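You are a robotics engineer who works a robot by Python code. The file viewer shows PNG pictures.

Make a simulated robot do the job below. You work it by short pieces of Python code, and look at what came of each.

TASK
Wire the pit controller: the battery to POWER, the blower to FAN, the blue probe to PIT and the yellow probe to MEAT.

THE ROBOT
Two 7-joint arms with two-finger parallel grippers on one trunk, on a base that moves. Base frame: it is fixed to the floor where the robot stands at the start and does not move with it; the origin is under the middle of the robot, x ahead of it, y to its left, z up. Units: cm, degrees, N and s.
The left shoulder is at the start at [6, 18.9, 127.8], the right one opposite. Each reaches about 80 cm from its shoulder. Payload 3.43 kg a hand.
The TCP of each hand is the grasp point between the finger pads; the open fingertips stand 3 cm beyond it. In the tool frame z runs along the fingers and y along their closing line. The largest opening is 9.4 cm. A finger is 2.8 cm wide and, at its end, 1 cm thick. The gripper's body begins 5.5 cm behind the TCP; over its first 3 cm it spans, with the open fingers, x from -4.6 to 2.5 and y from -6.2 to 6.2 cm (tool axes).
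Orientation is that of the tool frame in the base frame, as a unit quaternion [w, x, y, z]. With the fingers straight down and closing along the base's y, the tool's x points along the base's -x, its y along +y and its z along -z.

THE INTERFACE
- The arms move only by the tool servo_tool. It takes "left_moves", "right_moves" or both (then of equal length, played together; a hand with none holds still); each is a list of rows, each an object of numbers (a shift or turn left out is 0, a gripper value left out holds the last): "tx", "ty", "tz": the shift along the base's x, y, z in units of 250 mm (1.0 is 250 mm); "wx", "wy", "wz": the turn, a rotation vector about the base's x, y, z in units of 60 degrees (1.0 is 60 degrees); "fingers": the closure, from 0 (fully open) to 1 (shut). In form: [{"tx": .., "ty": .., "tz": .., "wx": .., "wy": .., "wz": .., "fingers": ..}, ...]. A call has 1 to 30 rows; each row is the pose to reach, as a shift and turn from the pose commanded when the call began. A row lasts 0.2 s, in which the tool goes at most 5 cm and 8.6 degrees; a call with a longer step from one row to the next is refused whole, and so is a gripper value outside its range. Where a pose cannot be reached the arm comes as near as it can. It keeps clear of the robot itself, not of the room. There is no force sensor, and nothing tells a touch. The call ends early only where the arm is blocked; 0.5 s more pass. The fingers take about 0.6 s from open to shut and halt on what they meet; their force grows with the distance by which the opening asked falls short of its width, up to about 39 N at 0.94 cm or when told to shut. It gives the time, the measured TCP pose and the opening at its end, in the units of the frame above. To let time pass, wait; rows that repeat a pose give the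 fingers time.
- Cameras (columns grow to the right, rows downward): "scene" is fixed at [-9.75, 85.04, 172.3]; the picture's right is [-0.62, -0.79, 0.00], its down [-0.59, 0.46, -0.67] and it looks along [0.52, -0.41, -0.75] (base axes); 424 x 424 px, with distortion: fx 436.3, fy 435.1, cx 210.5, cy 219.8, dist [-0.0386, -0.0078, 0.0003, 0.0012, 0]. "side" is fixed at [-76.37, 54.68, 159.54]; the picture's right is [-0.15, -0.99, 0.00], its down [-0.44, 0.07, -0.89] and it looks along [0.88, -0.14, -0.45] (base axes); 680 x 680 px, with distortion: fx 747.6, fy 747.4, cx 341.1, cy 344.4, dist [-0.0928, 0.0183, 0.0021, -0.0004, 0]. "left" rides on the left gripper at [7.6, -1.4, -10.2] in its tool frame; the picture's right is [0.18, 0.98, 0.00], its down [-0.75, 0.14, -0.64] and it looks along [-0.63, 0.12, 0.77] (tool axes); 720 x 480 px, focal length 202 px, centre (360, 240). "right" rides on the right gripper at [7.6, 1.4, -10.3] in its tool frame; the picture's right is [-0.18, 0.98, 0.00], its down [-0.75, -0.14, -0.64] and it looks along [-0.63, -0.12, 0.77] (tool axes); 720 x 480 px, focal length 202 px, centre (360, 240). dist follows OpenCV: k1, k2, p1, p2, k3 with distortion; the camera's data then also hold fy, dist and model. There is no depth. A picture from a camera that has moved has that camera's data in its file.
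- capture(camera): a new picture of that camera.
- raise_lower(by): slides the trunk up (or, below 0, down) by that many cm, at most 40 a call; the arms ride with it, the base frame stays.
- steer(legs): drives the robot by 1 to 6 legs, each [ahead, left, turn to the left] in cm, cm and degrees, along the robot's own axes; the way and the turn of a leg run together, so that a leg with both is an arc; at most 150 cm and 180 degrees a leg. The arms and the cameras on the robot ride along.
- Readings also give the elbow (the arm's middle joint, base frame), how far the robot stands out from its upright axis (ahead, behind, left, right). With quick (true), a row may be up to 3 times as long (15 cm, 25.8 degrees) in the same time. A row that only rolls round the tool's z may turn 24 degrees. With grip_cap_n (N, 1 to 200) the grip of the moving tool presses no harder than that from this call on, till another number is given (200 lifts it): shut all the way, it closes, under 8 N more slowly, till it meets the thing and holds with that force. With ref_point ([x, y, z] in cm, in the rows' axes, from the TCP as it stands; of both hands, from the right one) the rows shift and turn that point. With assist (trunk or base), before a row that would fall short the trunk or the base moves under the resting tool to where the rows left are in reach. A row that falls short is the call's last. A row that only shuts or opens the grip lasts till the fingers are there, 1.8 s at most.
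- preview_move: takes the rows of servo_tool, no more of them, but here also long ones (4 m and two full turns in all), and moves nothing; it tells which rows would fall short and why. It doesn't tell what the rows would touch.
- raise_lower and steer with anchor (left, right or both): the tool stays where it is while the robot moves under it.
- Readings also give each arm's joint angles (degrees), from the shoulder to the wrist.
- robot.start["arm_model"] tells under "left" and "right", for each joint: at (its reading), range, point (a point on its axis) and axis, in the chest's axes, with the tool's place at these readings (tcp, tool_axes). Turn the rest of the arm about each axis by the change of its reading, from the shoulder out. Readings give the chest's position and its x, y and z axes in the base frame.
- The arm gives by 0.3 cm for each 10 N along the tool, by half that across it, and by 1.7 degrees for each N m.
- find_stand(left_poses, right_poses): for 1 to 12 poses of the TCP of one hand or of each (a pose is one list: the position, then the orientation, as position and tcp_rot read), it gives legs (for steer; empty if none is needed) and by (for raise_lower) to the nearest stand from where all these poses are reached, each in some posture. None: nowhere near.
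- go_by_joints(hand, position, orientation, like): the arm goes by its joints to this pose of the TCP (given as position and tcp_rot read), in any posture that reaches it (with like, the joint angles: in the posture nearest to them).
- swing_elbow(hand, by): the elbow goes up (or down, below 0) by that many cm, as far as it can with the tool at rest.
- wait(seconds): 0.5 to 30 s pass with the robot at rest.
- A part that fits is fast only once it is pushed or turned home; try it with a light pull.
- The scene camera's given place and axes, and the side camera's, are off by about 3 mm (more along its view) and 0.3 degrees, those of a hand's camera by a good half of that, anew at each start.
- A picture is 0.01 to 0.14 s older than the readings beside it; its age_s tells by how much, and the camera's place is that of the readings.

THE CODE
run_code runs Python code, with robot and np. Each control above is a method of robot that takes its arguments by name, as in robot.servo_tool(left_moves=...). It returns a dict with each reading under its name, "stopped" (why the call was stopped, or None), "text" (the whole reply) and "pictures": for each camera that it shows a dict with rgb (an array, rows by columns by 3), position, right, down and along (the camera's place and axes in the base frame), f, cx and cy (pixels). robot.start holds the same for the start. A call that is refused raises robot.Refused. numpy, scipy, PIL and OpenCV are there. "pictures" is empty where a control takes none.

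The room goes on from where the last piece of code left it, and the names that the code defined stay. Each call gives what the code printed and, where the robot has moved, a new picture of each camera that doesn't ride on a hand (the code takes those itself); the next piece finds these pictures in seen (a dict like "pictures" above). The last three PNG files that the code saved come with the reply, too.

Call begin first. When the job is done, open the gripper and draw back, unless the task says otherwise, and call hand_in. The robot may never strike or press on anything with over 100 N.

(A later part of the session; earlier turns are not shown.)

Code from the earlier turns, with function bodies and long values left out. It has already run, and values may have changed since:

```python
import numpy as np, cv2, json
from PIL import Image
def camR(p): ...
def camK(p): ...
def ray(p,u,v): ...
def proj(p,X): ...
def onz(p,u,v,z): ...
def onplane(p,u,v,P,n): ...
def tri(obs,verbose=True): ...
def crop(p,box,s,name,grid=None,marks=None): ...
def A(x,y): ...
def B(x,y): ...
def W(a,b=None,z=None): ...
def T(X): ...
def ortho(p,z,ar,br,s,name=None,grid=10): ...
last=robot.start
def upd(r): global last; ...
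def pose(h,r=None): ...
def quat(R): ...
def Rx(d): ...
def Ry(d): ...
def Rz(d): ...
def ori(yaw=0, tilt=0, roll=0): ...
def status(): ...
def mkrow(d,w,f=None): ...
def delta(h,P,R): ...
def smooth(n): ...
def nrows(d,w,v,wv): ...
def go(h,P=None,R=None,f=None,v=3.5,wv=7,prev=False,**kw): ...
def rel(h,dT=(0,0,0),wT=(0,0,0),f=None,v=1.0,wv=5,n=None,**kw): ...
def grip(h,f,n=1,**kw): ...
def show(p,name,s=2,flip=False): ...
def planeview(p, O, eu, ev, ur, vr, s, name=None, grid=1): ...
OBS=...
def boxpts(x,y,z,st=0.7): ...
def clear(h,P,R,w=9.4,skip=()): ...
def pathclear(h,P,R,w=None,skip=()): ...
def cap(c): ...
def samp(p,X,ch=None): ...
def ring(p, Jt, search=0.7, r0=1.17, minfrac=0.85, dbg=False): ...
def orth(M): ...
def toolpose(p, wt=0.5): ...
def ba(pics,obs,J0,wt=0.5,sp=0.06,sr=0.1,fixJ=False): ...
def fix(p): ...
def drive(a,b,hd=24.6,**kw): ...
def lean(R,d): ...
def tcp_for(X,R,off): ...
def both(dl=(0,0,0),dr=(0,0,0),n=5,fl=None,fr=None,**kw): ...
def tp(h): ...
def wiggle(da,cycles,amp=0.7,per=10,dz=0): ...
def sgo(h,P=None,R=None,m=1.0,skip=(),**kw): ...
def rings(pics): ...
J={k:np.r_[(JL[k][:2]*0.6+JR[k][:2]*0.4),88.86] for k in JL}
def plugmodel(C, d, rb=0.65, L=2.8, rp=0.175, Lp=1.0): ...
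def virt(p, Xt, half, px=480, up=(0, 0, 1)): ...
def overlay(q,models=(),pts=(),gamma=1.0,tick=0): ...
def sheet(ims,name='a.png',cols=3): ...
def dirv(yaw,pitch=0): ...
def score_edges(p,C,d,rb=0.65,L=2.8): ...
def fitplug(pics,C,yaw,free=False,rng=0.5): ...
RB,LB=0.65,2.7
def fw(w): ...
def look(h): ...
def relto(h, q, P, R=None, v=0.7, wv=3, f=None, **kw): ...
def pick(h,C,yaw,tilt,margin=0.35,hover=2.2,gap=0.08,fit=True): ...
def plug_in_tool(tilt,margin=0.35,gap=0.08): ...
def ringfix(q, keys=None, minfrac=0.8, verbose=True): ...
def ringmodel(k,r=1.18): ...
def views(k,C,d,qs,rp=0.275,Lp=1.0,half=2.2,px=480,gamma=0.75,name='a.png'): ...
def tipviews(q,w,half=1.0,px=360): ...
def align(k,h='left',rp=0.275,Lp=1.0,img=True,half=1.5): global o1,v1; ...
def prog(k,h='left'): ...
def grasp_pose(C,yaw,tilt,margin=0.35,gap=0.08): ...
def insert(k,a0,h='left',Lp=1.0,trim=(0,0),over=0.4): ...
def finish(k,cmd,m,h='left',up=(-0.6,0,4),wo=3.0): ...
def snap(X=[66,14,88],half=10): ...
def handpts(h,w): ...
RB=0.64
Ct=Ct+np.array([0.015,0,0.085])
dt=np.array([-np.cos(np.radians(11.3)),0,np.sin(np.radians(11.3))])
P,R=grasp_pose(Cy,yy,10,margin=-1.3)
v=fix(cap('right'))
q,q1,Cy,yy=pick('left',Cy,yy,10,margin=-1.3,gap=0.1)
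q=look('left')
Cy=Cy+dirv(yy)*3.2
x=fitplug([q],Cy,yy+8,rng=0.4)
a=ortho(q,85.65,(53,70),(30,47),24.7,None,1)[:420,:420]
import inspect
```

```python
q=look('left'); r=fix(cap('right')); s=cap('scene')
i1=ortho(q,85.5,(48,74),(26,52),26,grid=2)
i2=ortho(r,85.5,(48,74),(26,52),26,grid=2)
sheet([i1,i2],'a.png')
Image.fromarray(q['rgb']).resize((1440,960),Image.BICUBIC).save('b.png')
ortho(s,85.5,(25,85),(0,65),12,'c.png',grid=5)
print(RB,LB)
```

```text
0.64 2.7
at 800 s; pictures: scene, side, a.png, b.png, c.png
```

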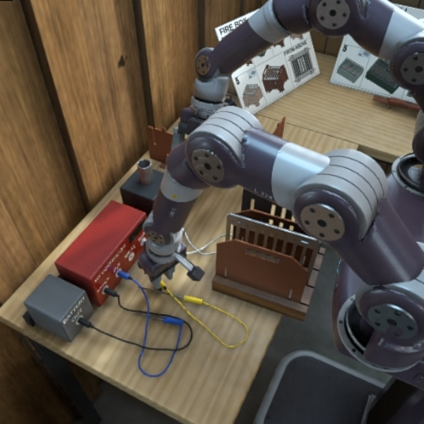

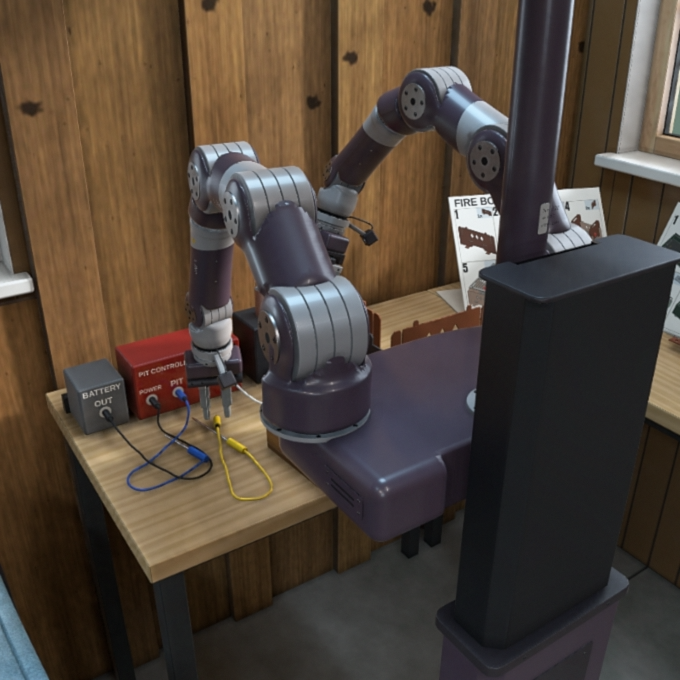

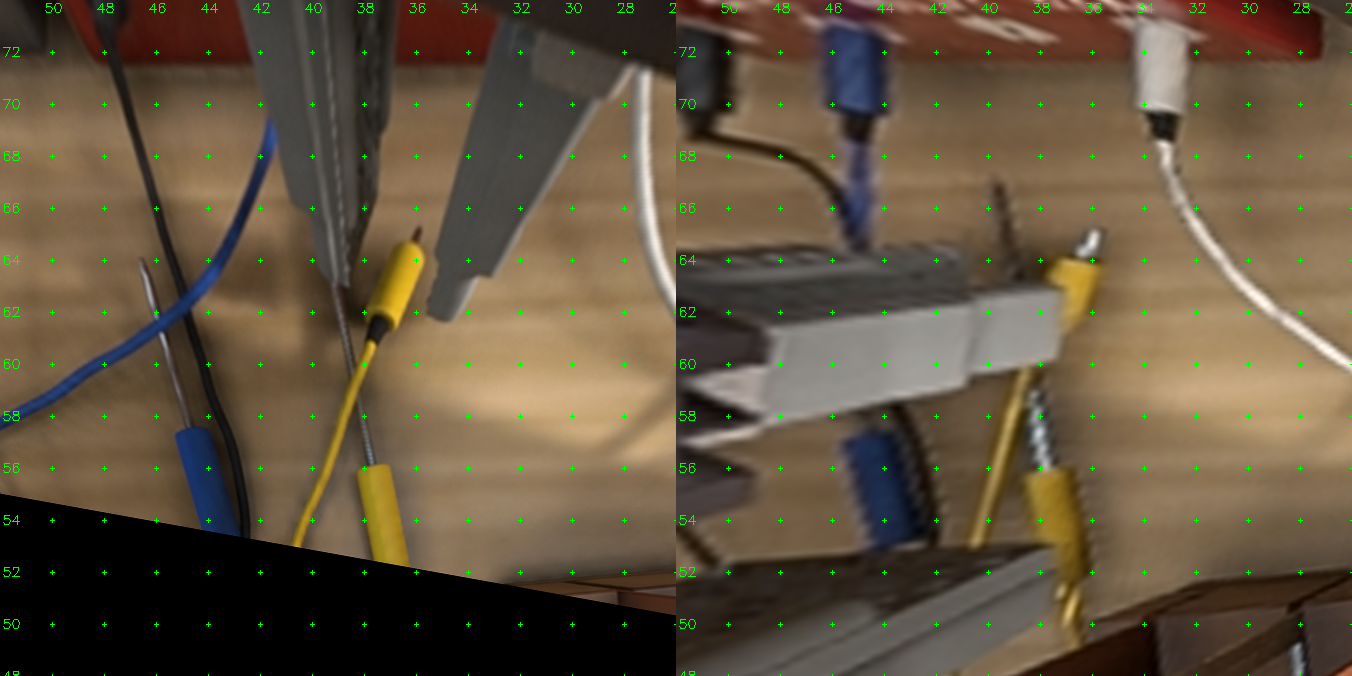

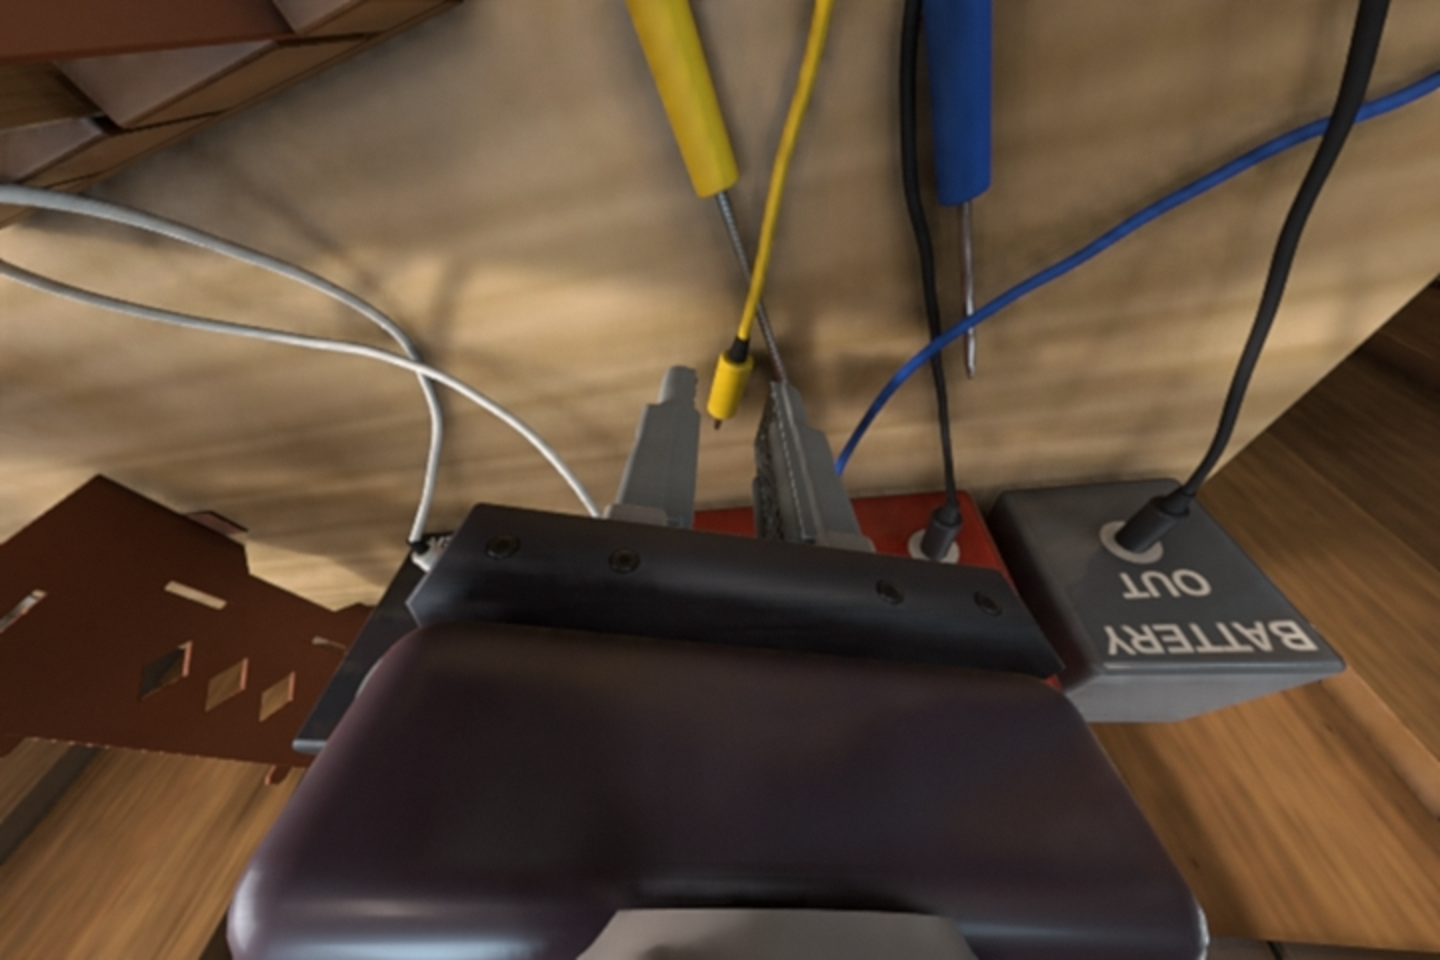

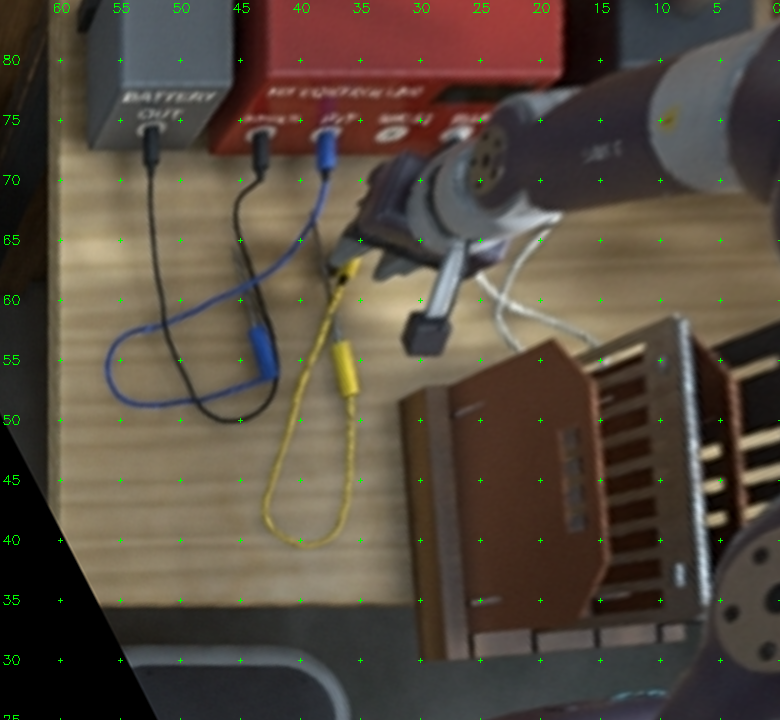

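```python
grip('left',fw(1.95),n=4); print(last['left_width'])
q,q1,C,yaw=pick('left',np.array([x[0],x[1],85.65]),x[2],10,margin=-1.2)
M=plugmodel(C,dirv(yaw),RB,LB,0.175,1.4)
r=fix(cap('right'))
sheet([overlay(virt(q,C-dirv(yaw)*1.5,4,450),M,gamma=0.8),overlay(virt(q1,C-dirv(yaw)*1.5,4,450),M,gamma=0.8),overlay(virt(r,C-dirv(yaw)*1.5,5,450),M,gamma=0.8)])
```

```text
1.95
fit [ 63.98  36.25 -23.04]
at [0.07 0.14 0.02] [-6.5, 53.9, 27.6, 76.1, 13.1, 12.8, -29.3]
at 804 s; pictures: scene, side, a.png
```

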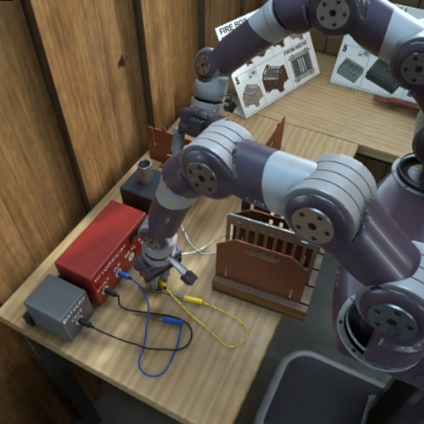

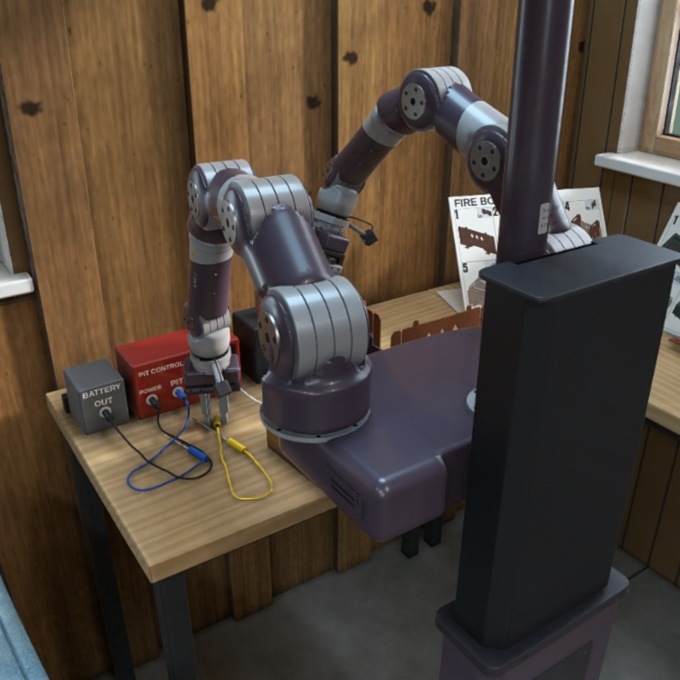

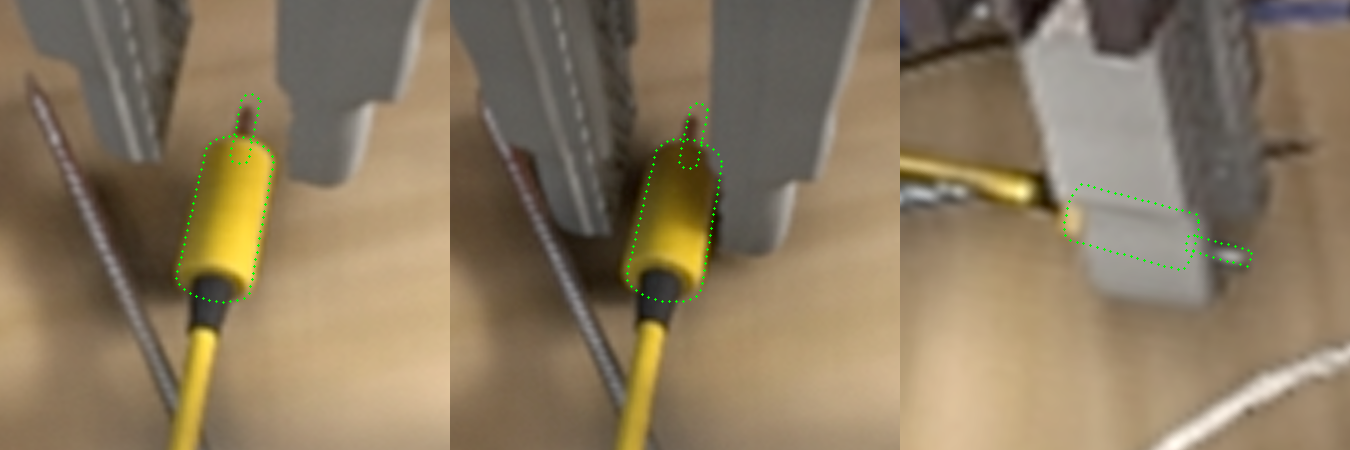

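```python
P,R=grasp_pose(C,yaw,10,0.45,0.08); relto('left',q1,P,R,v=0.35); q2=look('left'); print(T(q2['tp'])-P)
x2=fitplug([q2],C,yaw,rng=0.2); print(x2)
M=plugmodel(np.array([x2[0],x2[1],85.65]),dirv(x2[2]),RB,LB,0.175,1.4)
r=fix(cap('right'))
sheet([overlay(virt(q2,C-dirv(yaw)*1.5,4,450),M,gamma=0.8),overlay(virt(r,C-dirv(yaw)*1.5,5,450),M,gamma=0.8),overlay(virt(r,C-dirv(yaw)*1.5,5,450),gamma=0.8)])
```

```text
[-0.16 -0.07 -0.07]
[ 63.76  36.48 -23.23]
at 807 s; pictures: scene, side, a.png
```

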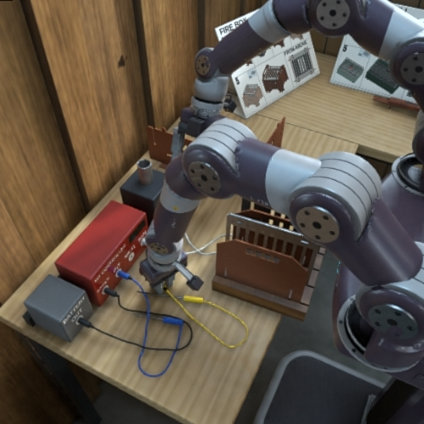

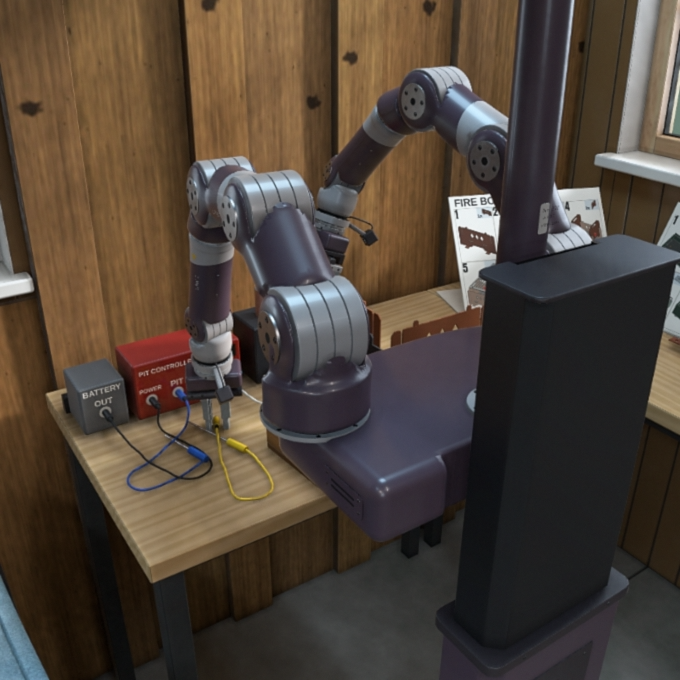

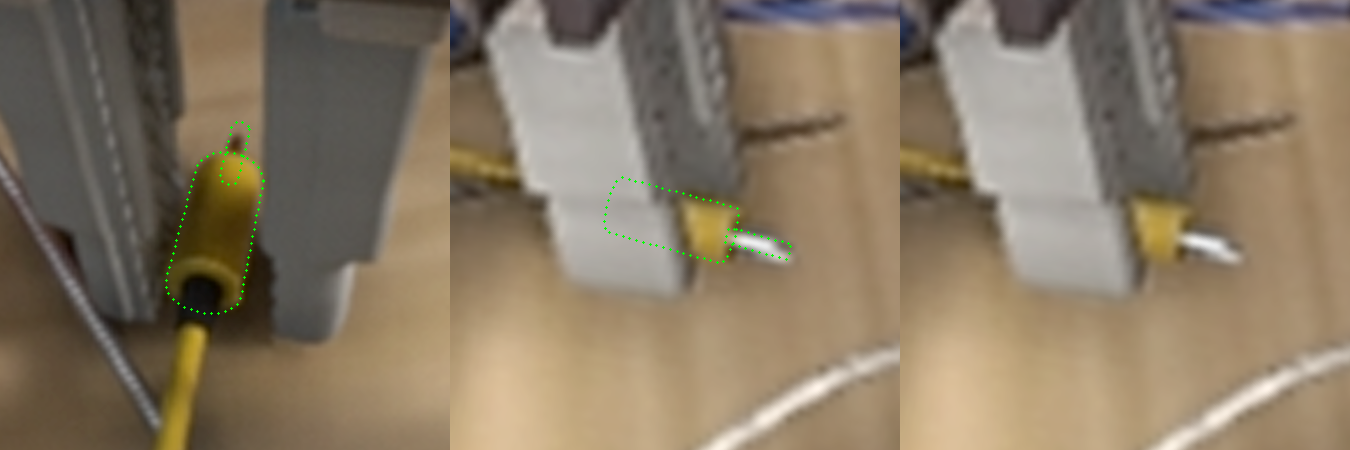

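```python
C2=np.array([x2[0],x2[1],85.65]); print('in tool',q2['tR'].T@(W(C2)-q2['tp']), plug_in_tool(10,0.45))
P,R=grasp_pose(C2,x2[2],10,0.45,0.08); print(P-T(q2['tp']))
d=P-T(q2['tp']); rel('left',(d[0]*0.7,d[1]*0.7,0.03),n=3)
q3=look('left'); x3=fitplug([q3],C2,x2[2],rng=0.2); print(x3); e3=q3['tR'].T@(W(np.array([x3[0],x3[1],85.65]))-q3['tp']); print(e3)
grip('left',1,n=1); q4=look('left'); print('w',last['left_width'])
x4=fitplug([q4],np.array([x3[0],x3[1],85.65]),x3[2],rng=0.2); e4=q4['tR'].T@(W(np.array([x4[0],x4[1],85.65]))-q4['tp']); print(x4,e4)
Ct=(e3+e4)/2; Ct[1]=0.1; dt=plug_in_tool(10)[1]
rel('left',(0,0,2.5),v=0.6); q5=look('left'); r=fix(cap('right')); print('w',last['left_width'])
Cn=T(q5['tp']+q5['tR']@Ct); M=plugmodel(Cn,T(q5['tR']@dt),RB,LB,0.175,1.4)
sheet([overlay(virt(q5,Cn-dirv(yaw)*1.5,4,450),M,gamma=0.8),overlay(virt(r,Cn-dirv(yaw)*1.5,5,450),M,gamma=0.8),overlay(virt(r,Cn-dirv(yaw)*1.5,5,450),gamma=0.8)])
```

```text
in tool [-1.69  0.35  2.9 ] (array([-1.86,  0.1 ,  3.  ]), array([-0.98,  0.  ,  0.17]))
[-0.06  0.3   0.07]
[ 63.62  36.68 -25.84]
[-1.57  0.35  3.  ]
w 1.15
[ 63.33  37.08 -15.24] [-1.09  0.44  2.9 ]
w 1.14
at 811 s; pictures: scene, side, a.png
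```

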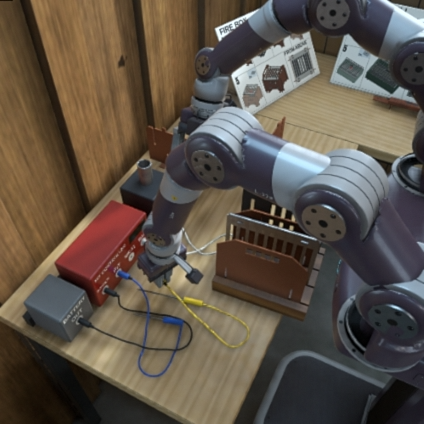

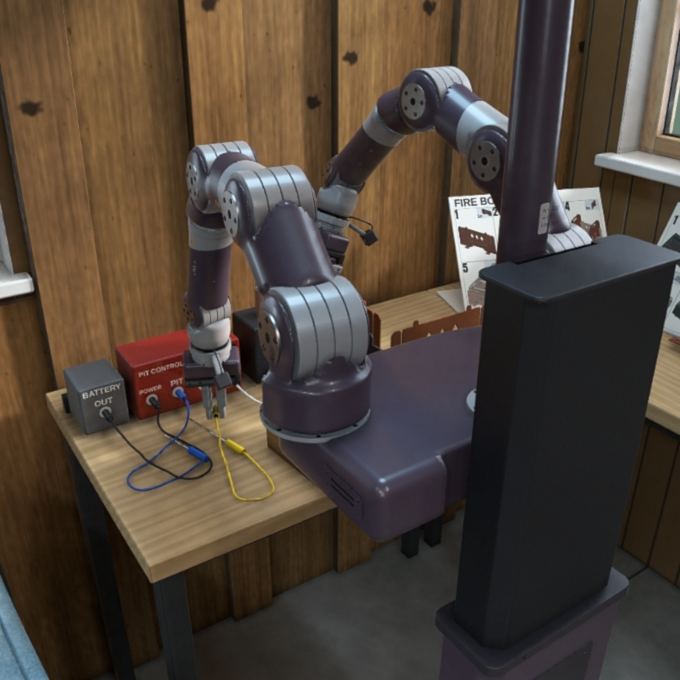

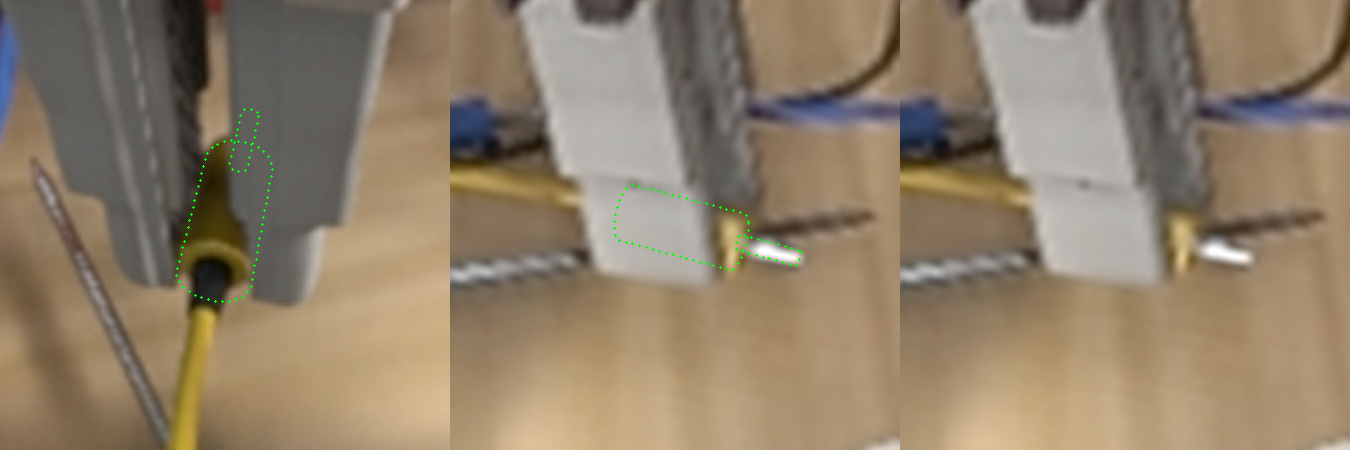

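```python
Ct=np.array([-1.6,0.1,3.0]); k='MEAT'
R=ori(0.2,10); P=tcp_for(J[k]-[2.6,0,0],R,Ct); print(P)
go('left',np.array([63.5,36.0,P[2]]),ori(-10,10),v=1.0,wv=4)
go('left',P,R,v=1.0,wv=4)
Pv=np.array([64,J[k][1]-14,94.5]); Rv=ori(88,28)
print(clear('right',Pv,Rv), pathclear('right',Pv,Rv)); print(go('right',Pv,Rv,prev=True))
q=look('left'); ortho(q,85.5,(48,74),(14,52),20,'a.png',grid=2); ortho(fix(cap('right')),87,(45,74),(5,45),20,'b.png',grid=2)
```

```text
[66.8  35.15 91.54]
[(1.16, 'finger', 'blower'), (1.53, 'body', 'blower'), (3.86, 'finger', 'ctl')] (1.16, 'finger', 'blower')
every row is in reach
at 815 s; pictures: scene, side, a.png, b.png
```

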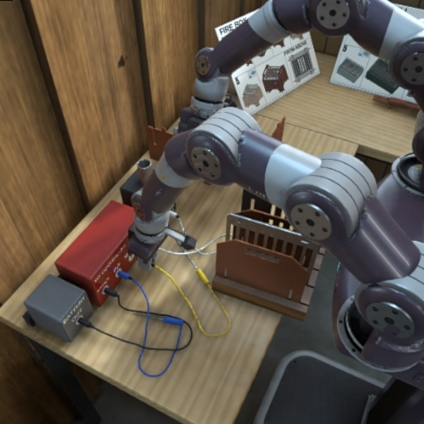

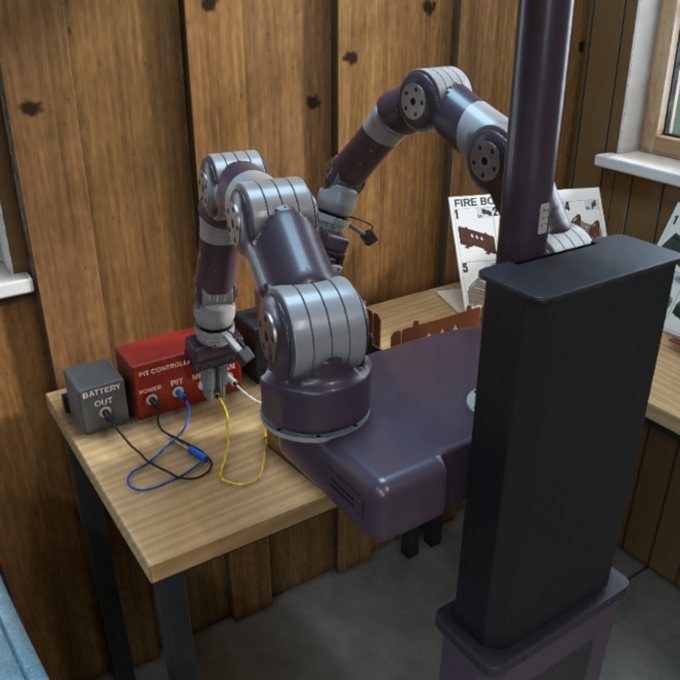

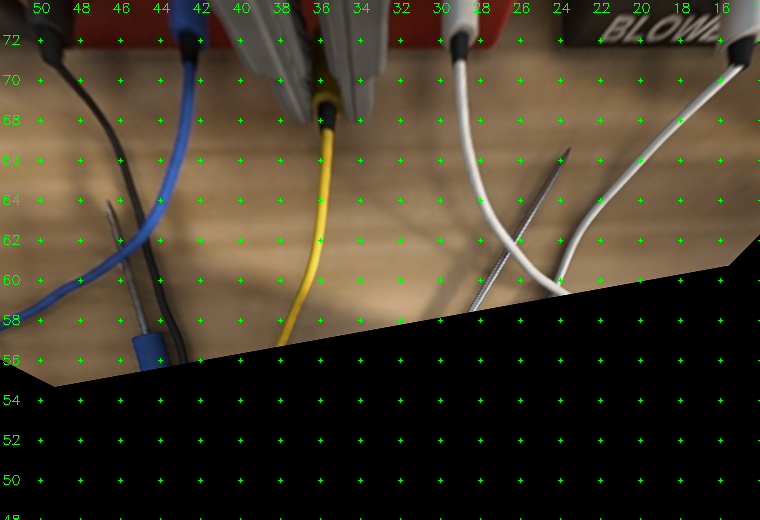

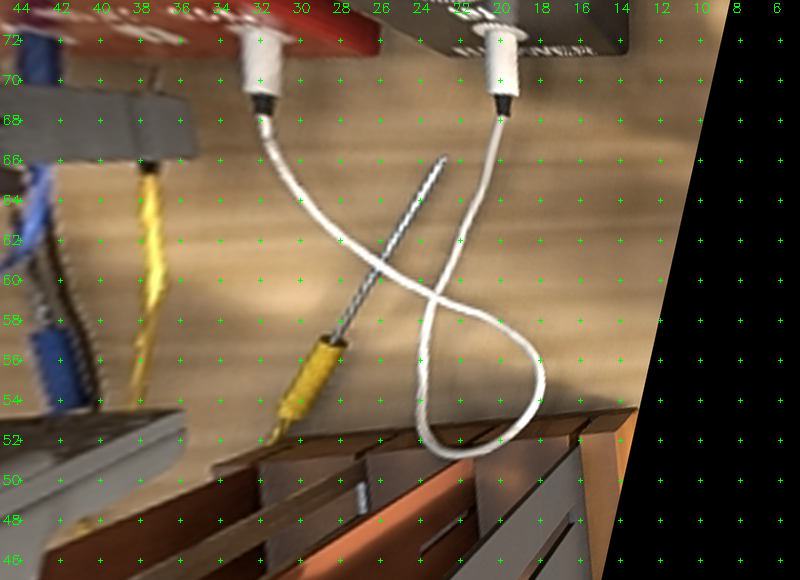

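```python
Pv=np.array([63.7,J[k][1]-14,94.8]); sgo('right',Pv,Rv,m=1.0,v=2)
R=ori(0.2,10); P=tcp_for(J[k]-[2.1,0,0],R,Ct); go('left',P,R,v=0.5)
align(k,rp=0.175,Lp=1.4)
```

```text
ringfix right ['MEAT', 'IN'] [-0.11  0.09 -0.07] [ 0.1   0.08 -0.14] cost 9.6
ringfix left [] [0. 0. 0.] [0. 0. 0.] cost 0.0
face-jack [-2.12  0.06 -0.07] tip [-0.72  0.06 -0.07] dir deg [-0.04 -0.14] w 1.16
at 818 s; pictures: scene, side, a.png
```

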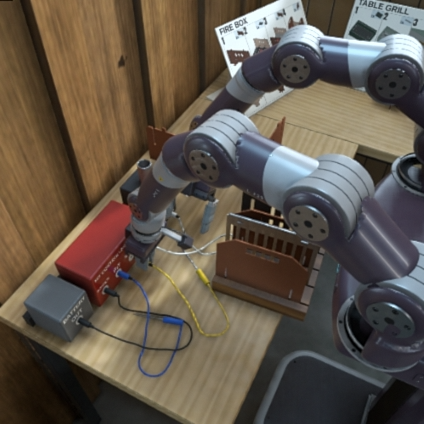

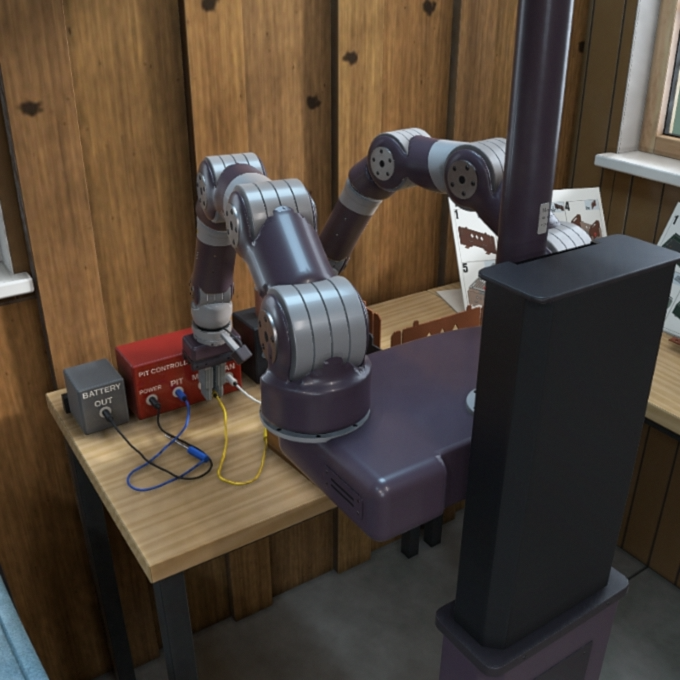

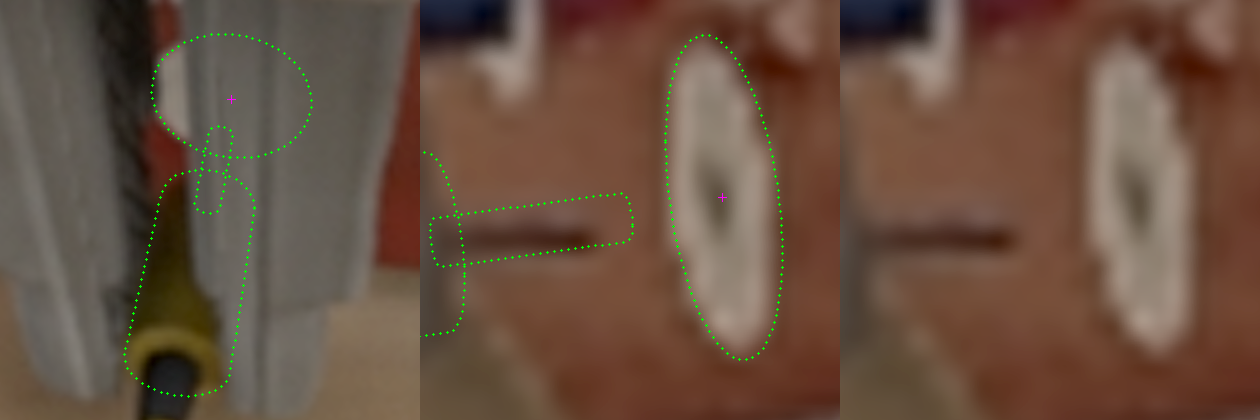

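```python
Ct=np.array([-1.35,0.1,3.0])
rel('left',(-3.2,0,0),v=0.8)
q=look('left'); Pn=T(q['tp']); Pg=grasp_pose([0,0,85.65],0,10,0.45,0.08)[0]
relto('left',q,np.array([Pn[0],Pn[1],Pg[2]+0.03]),ori(0,10),v=0.6)
q=look('left'); print(T(q['tp']),Pg[2])
grip('left',fw(1.9),n=5)
q=look('left'); C=T(q['tp']+q['tR']@Ct); C[2]=85.65; x=fitplug([q],C,0,rng=0.25); print(C,x)
r=fix(cap('right')); M=plugmodel(np.array([x[0],x[1],85.65]),dirv(x[2]),RB,LB,0.175,1.4)
sheet([overlay(virt(q,C-[1.5,0,0],4,450),M,gamma=0.8),overlay(virt(r,C-[1,0,0],3,450),M,gamma=0.8),overlay(virt(r,C-[1,0,0],3,450),gamma=0.8)])
```

```text
[64.03 35.22 88.33] 88.27753070777032
[65.94 35.26 85.65] [65.61 35.58  4.96]
at 824 s; pictures: scene, side, a.png
```

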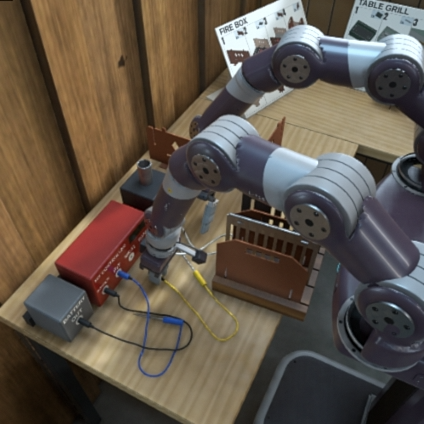

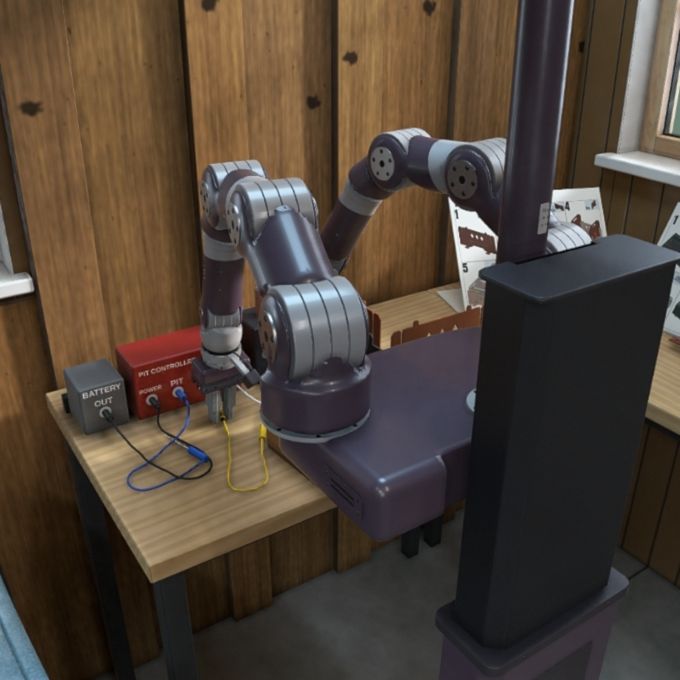

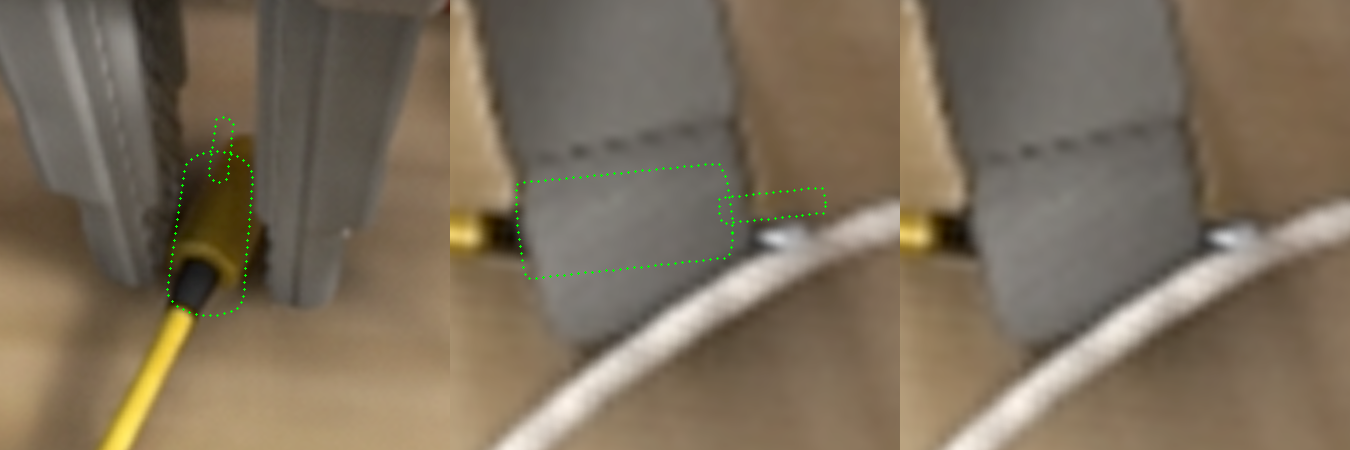

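```python
grip('left',fw(2.6),n=5)
rel('left',(-0.7,0,0),v=0.4)
q=look('left'); x=fitplug([q],np.array([65.9,35.1,85.65]),-15,rng=0.25); print(x)
r=fix(cap('right')); M=plugmodel(np.array([x[0],x[1],85.65]),dirv(x[2]),RB,LB,0.175,1.4)
sheet([overlay(virt(q,C-[1.5,0,0],4,450),M,gamma=0.8),overlay(virt(r,C-[1,0,0],3,450),M,gamma=0.8),overlay(virt(r,C-[1,0,0],3,450),gamma=0.8)])
```

```text
[ 66.03  34.94 -10.28]
at 827 s; pictures: scene, side, a.png
```

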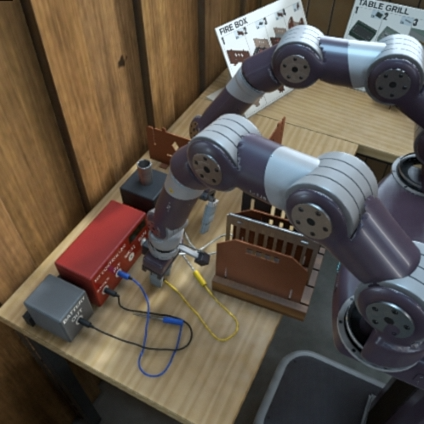

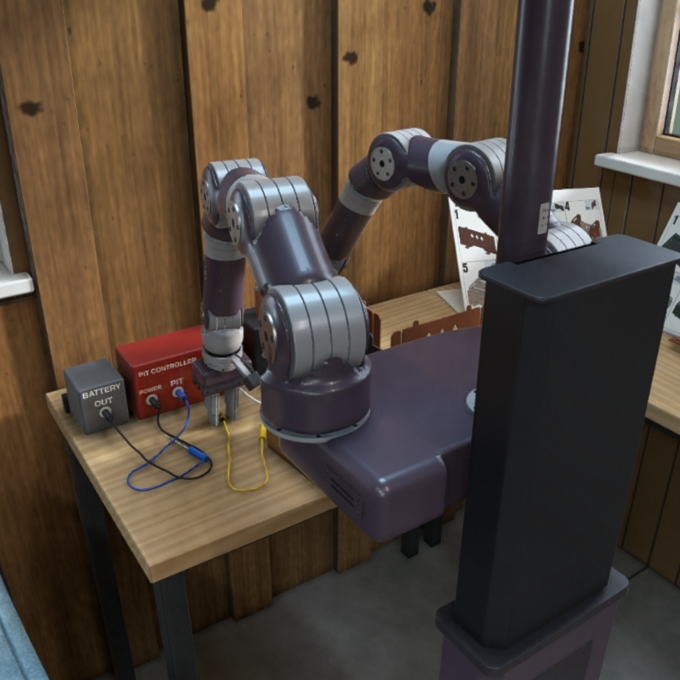

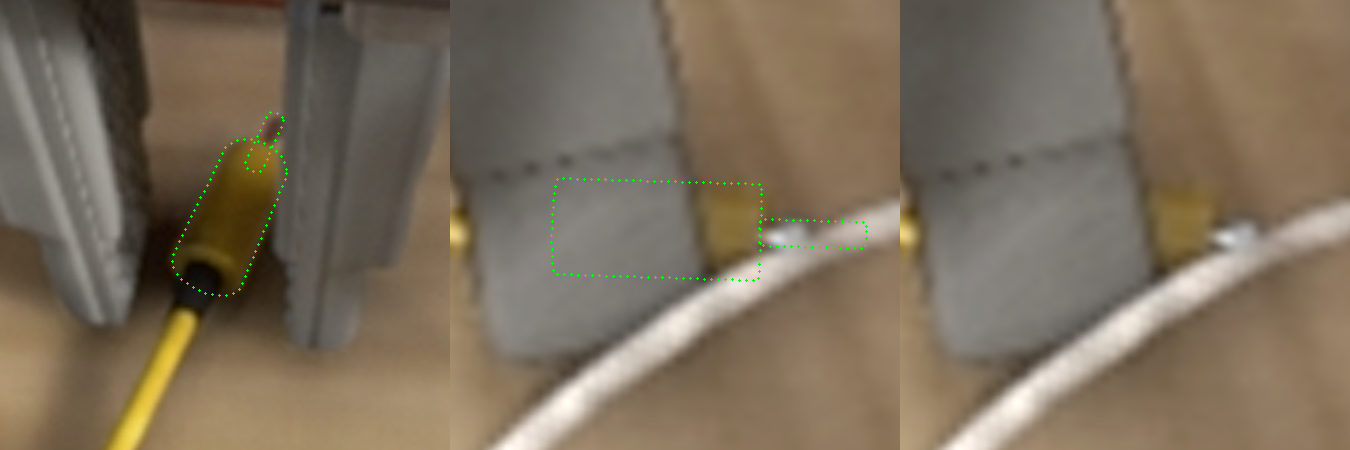

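```python
C=np.array([x[0],x[1],85.65]); P,R=grasp_pose(C,x[2],10,0.5,0.08); relto('left',q,P,R,v=0.4,wv=3)
q3=look('left'); x3=fitplug([q3],C,x[2],rng=0.1); e3=q3['tR'].T@(W(np.array([x3[0],x3[1],85.65]))-q3['tp']); print(x3,e3)
grip('left',1,n=1); q4=look('left'); print('w',last['left_width'])
Ct=e3.copy(); Ct[1]=0.1; dt=plug_in_tool(10)[1]
rel('left',(0,0,3.3),v=0.8)
R=ori(0.2,10); P=tcp_for(J[k]-[2.1,0,0],R,Ct); go('left',P,R,v=0.8,wv=3)
align(k,rp=0.175,Lp=1.4)
```

```text
[ 65.97  34.97 -11.5 ] [-1.8   0.06  2.94]
w 1.12
ringfix right ['MEAT', 'IN'] [-0.1   0.09 -0.06] [ 0.1   0.07 -0.15] cost 9.6
ringfix left [] [0. 0. 0.] [0. 0. 0.] cost 0.0
face-jack [-2.06  0.06  0.03] tip [-0.66  0.06  0.04] dir deg [0.2  0.16] w 1.12
at 834 s; pictures: scene, side, a.png
```

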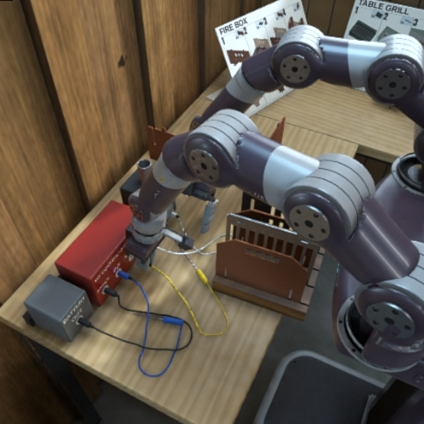

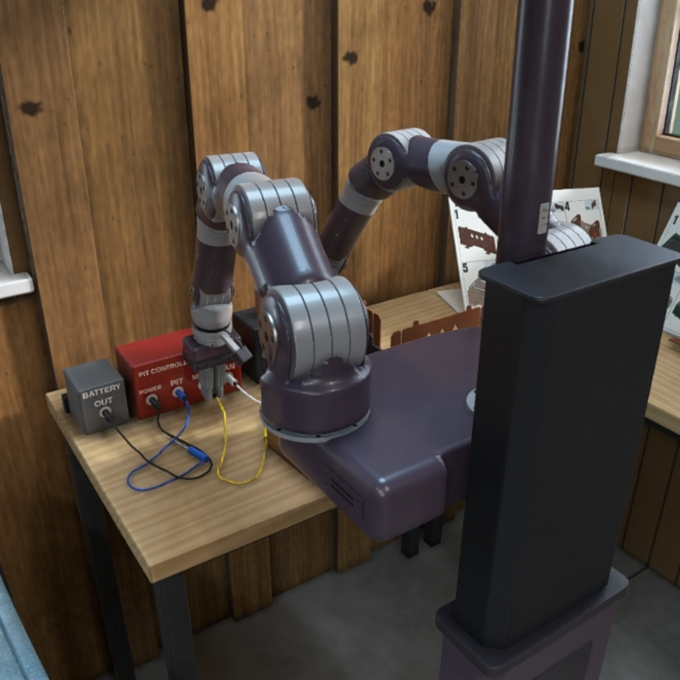

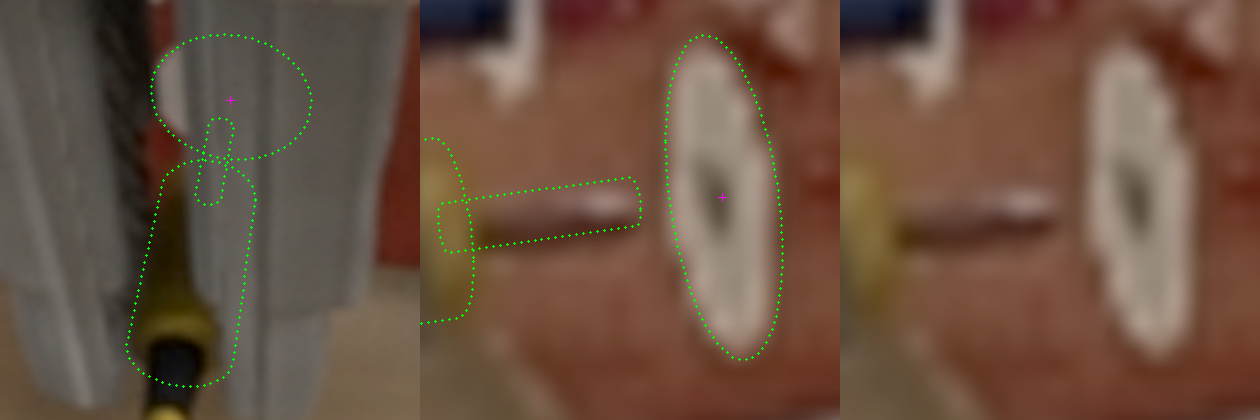

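```python
Ct[2]+=0.04
rel('left',(0.42,-0.05,0.0),n=5)
Cc,dd=align(k,rp=0.175,Lp=1.4,half=1.2)
```

```text
ringfix right ['MEAT', 'IN'] [-0.11  0.09 -0.07] [ 0.1   0.08 -0.15] cost 9.8
ringfix left [] [0. 0. 0.] [0. 0. 0.] cost 0.0
face-jack [-1.64  0.05 -0.08] tip [-0.24  0.06 -0.07] dir deg [0.14 0.18] w 1.12
at 835 s; pictures: scene, side, a.png
```

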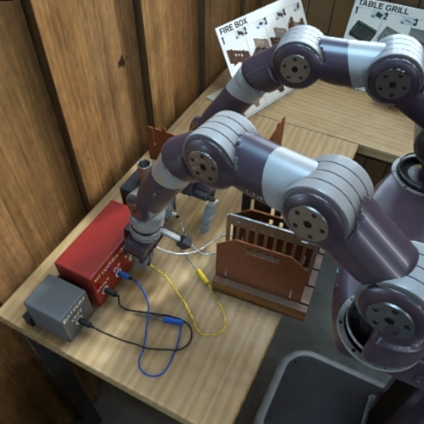

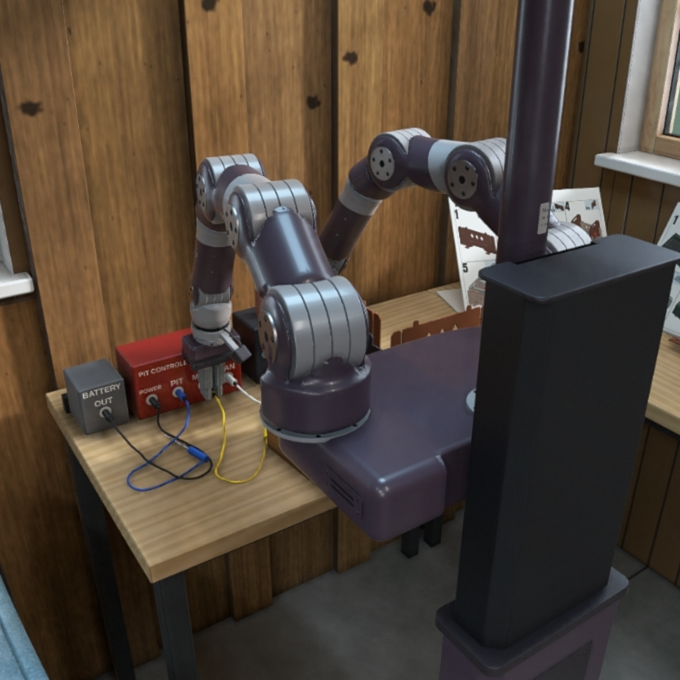

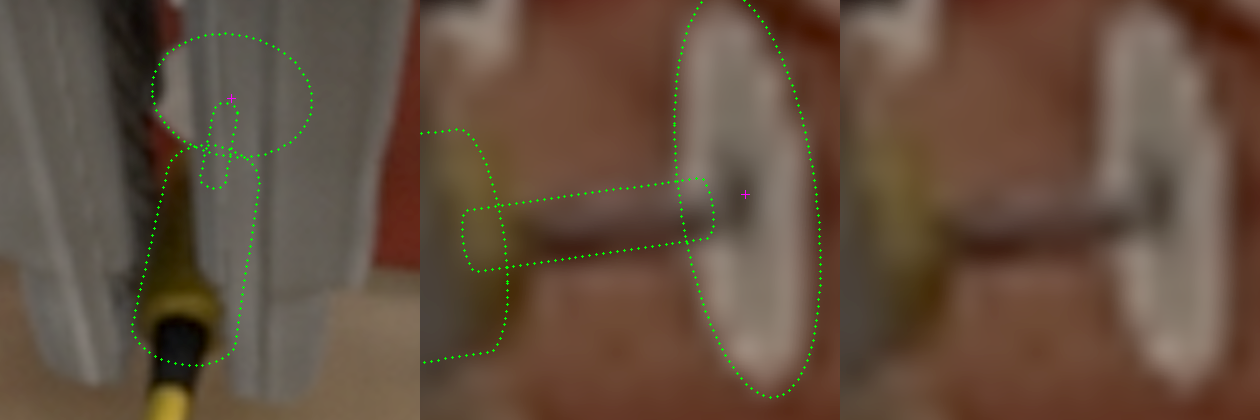

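```python
cmd,m=insert(k,-1.64,'left',Lp=1.4,trim=(-0.04,0.05))
align(k,rp=0.175,Lp=1.4,half=1.5)
```

```text
cmd -1.10 [-1.13  0.03  0.13  0.26 -0.07]
cmd -0.82 [-0.74  0.01  0.11  0.29  0.04]
cmd -0.54 [-0.63  0.07  0.1   0.28 -0.28]
cmd -0.26 [-0.55 -0.02  0.04  0.16 -0.25]
cmd 0.02 [-0.26  0.02  0.08  0.28 -0.29]
cmd 0.30 [-0.08  0.08  0.1   0.31 -0.42]
cmd 0.40 [-0.08  0.08  0.1   0.29 -0.42]
ringfix right ['IN'] [-0.04  0.06  0.01] [0.   0.01 0.01] cost 0.8
ringfix left [] [0. 0. 0.] [0. 0. 0.] cost 0.0
face-jack [-0.08  0.08  0.1 ] tip [1.32 0.09 0.09] dir deg [ 0.29 -0.42] w 1.12
at 847 s; pictures: scene, side, a.png
```

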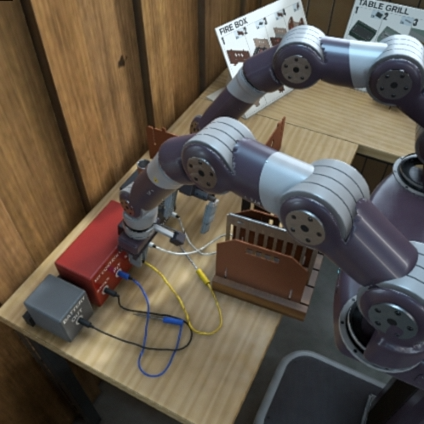

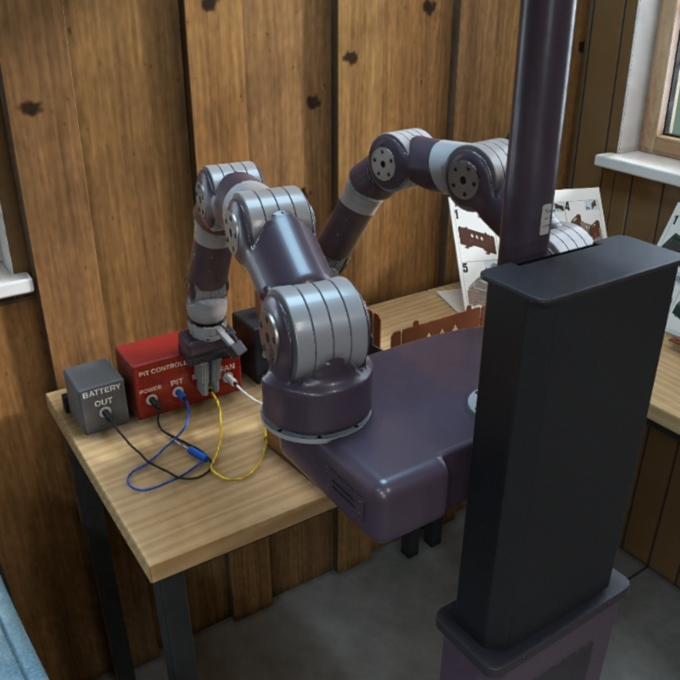

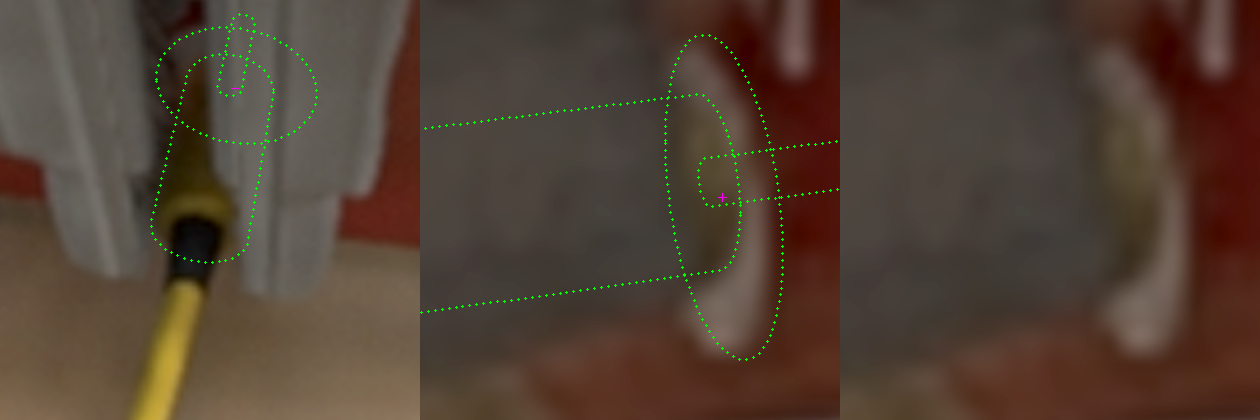

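```python
for i in range(2):
    rel('left',(0.09,0,0),n=3); cmd+=0.09; m=prog(k); print('cmd %.2f'%cmd,m)
finish(k,cmd,m,'left',wo=2.6)
```

```text
cmd 0.49 [-0.11  0.03  0.12  0.16 -0.52]
cmd 0.58 [ 0.   -0.02  0.06  0.25 -0.61]
push [ 0.24 -0.07  0.13  0.29 -0.6 ]
light pull [ 0.2  -0.04  0.1   0.22  0.33]
push again [ 0.16 -0.07  0.1   0.13 -0.12]
at 858 s; pictures: scene, side, a.png
```

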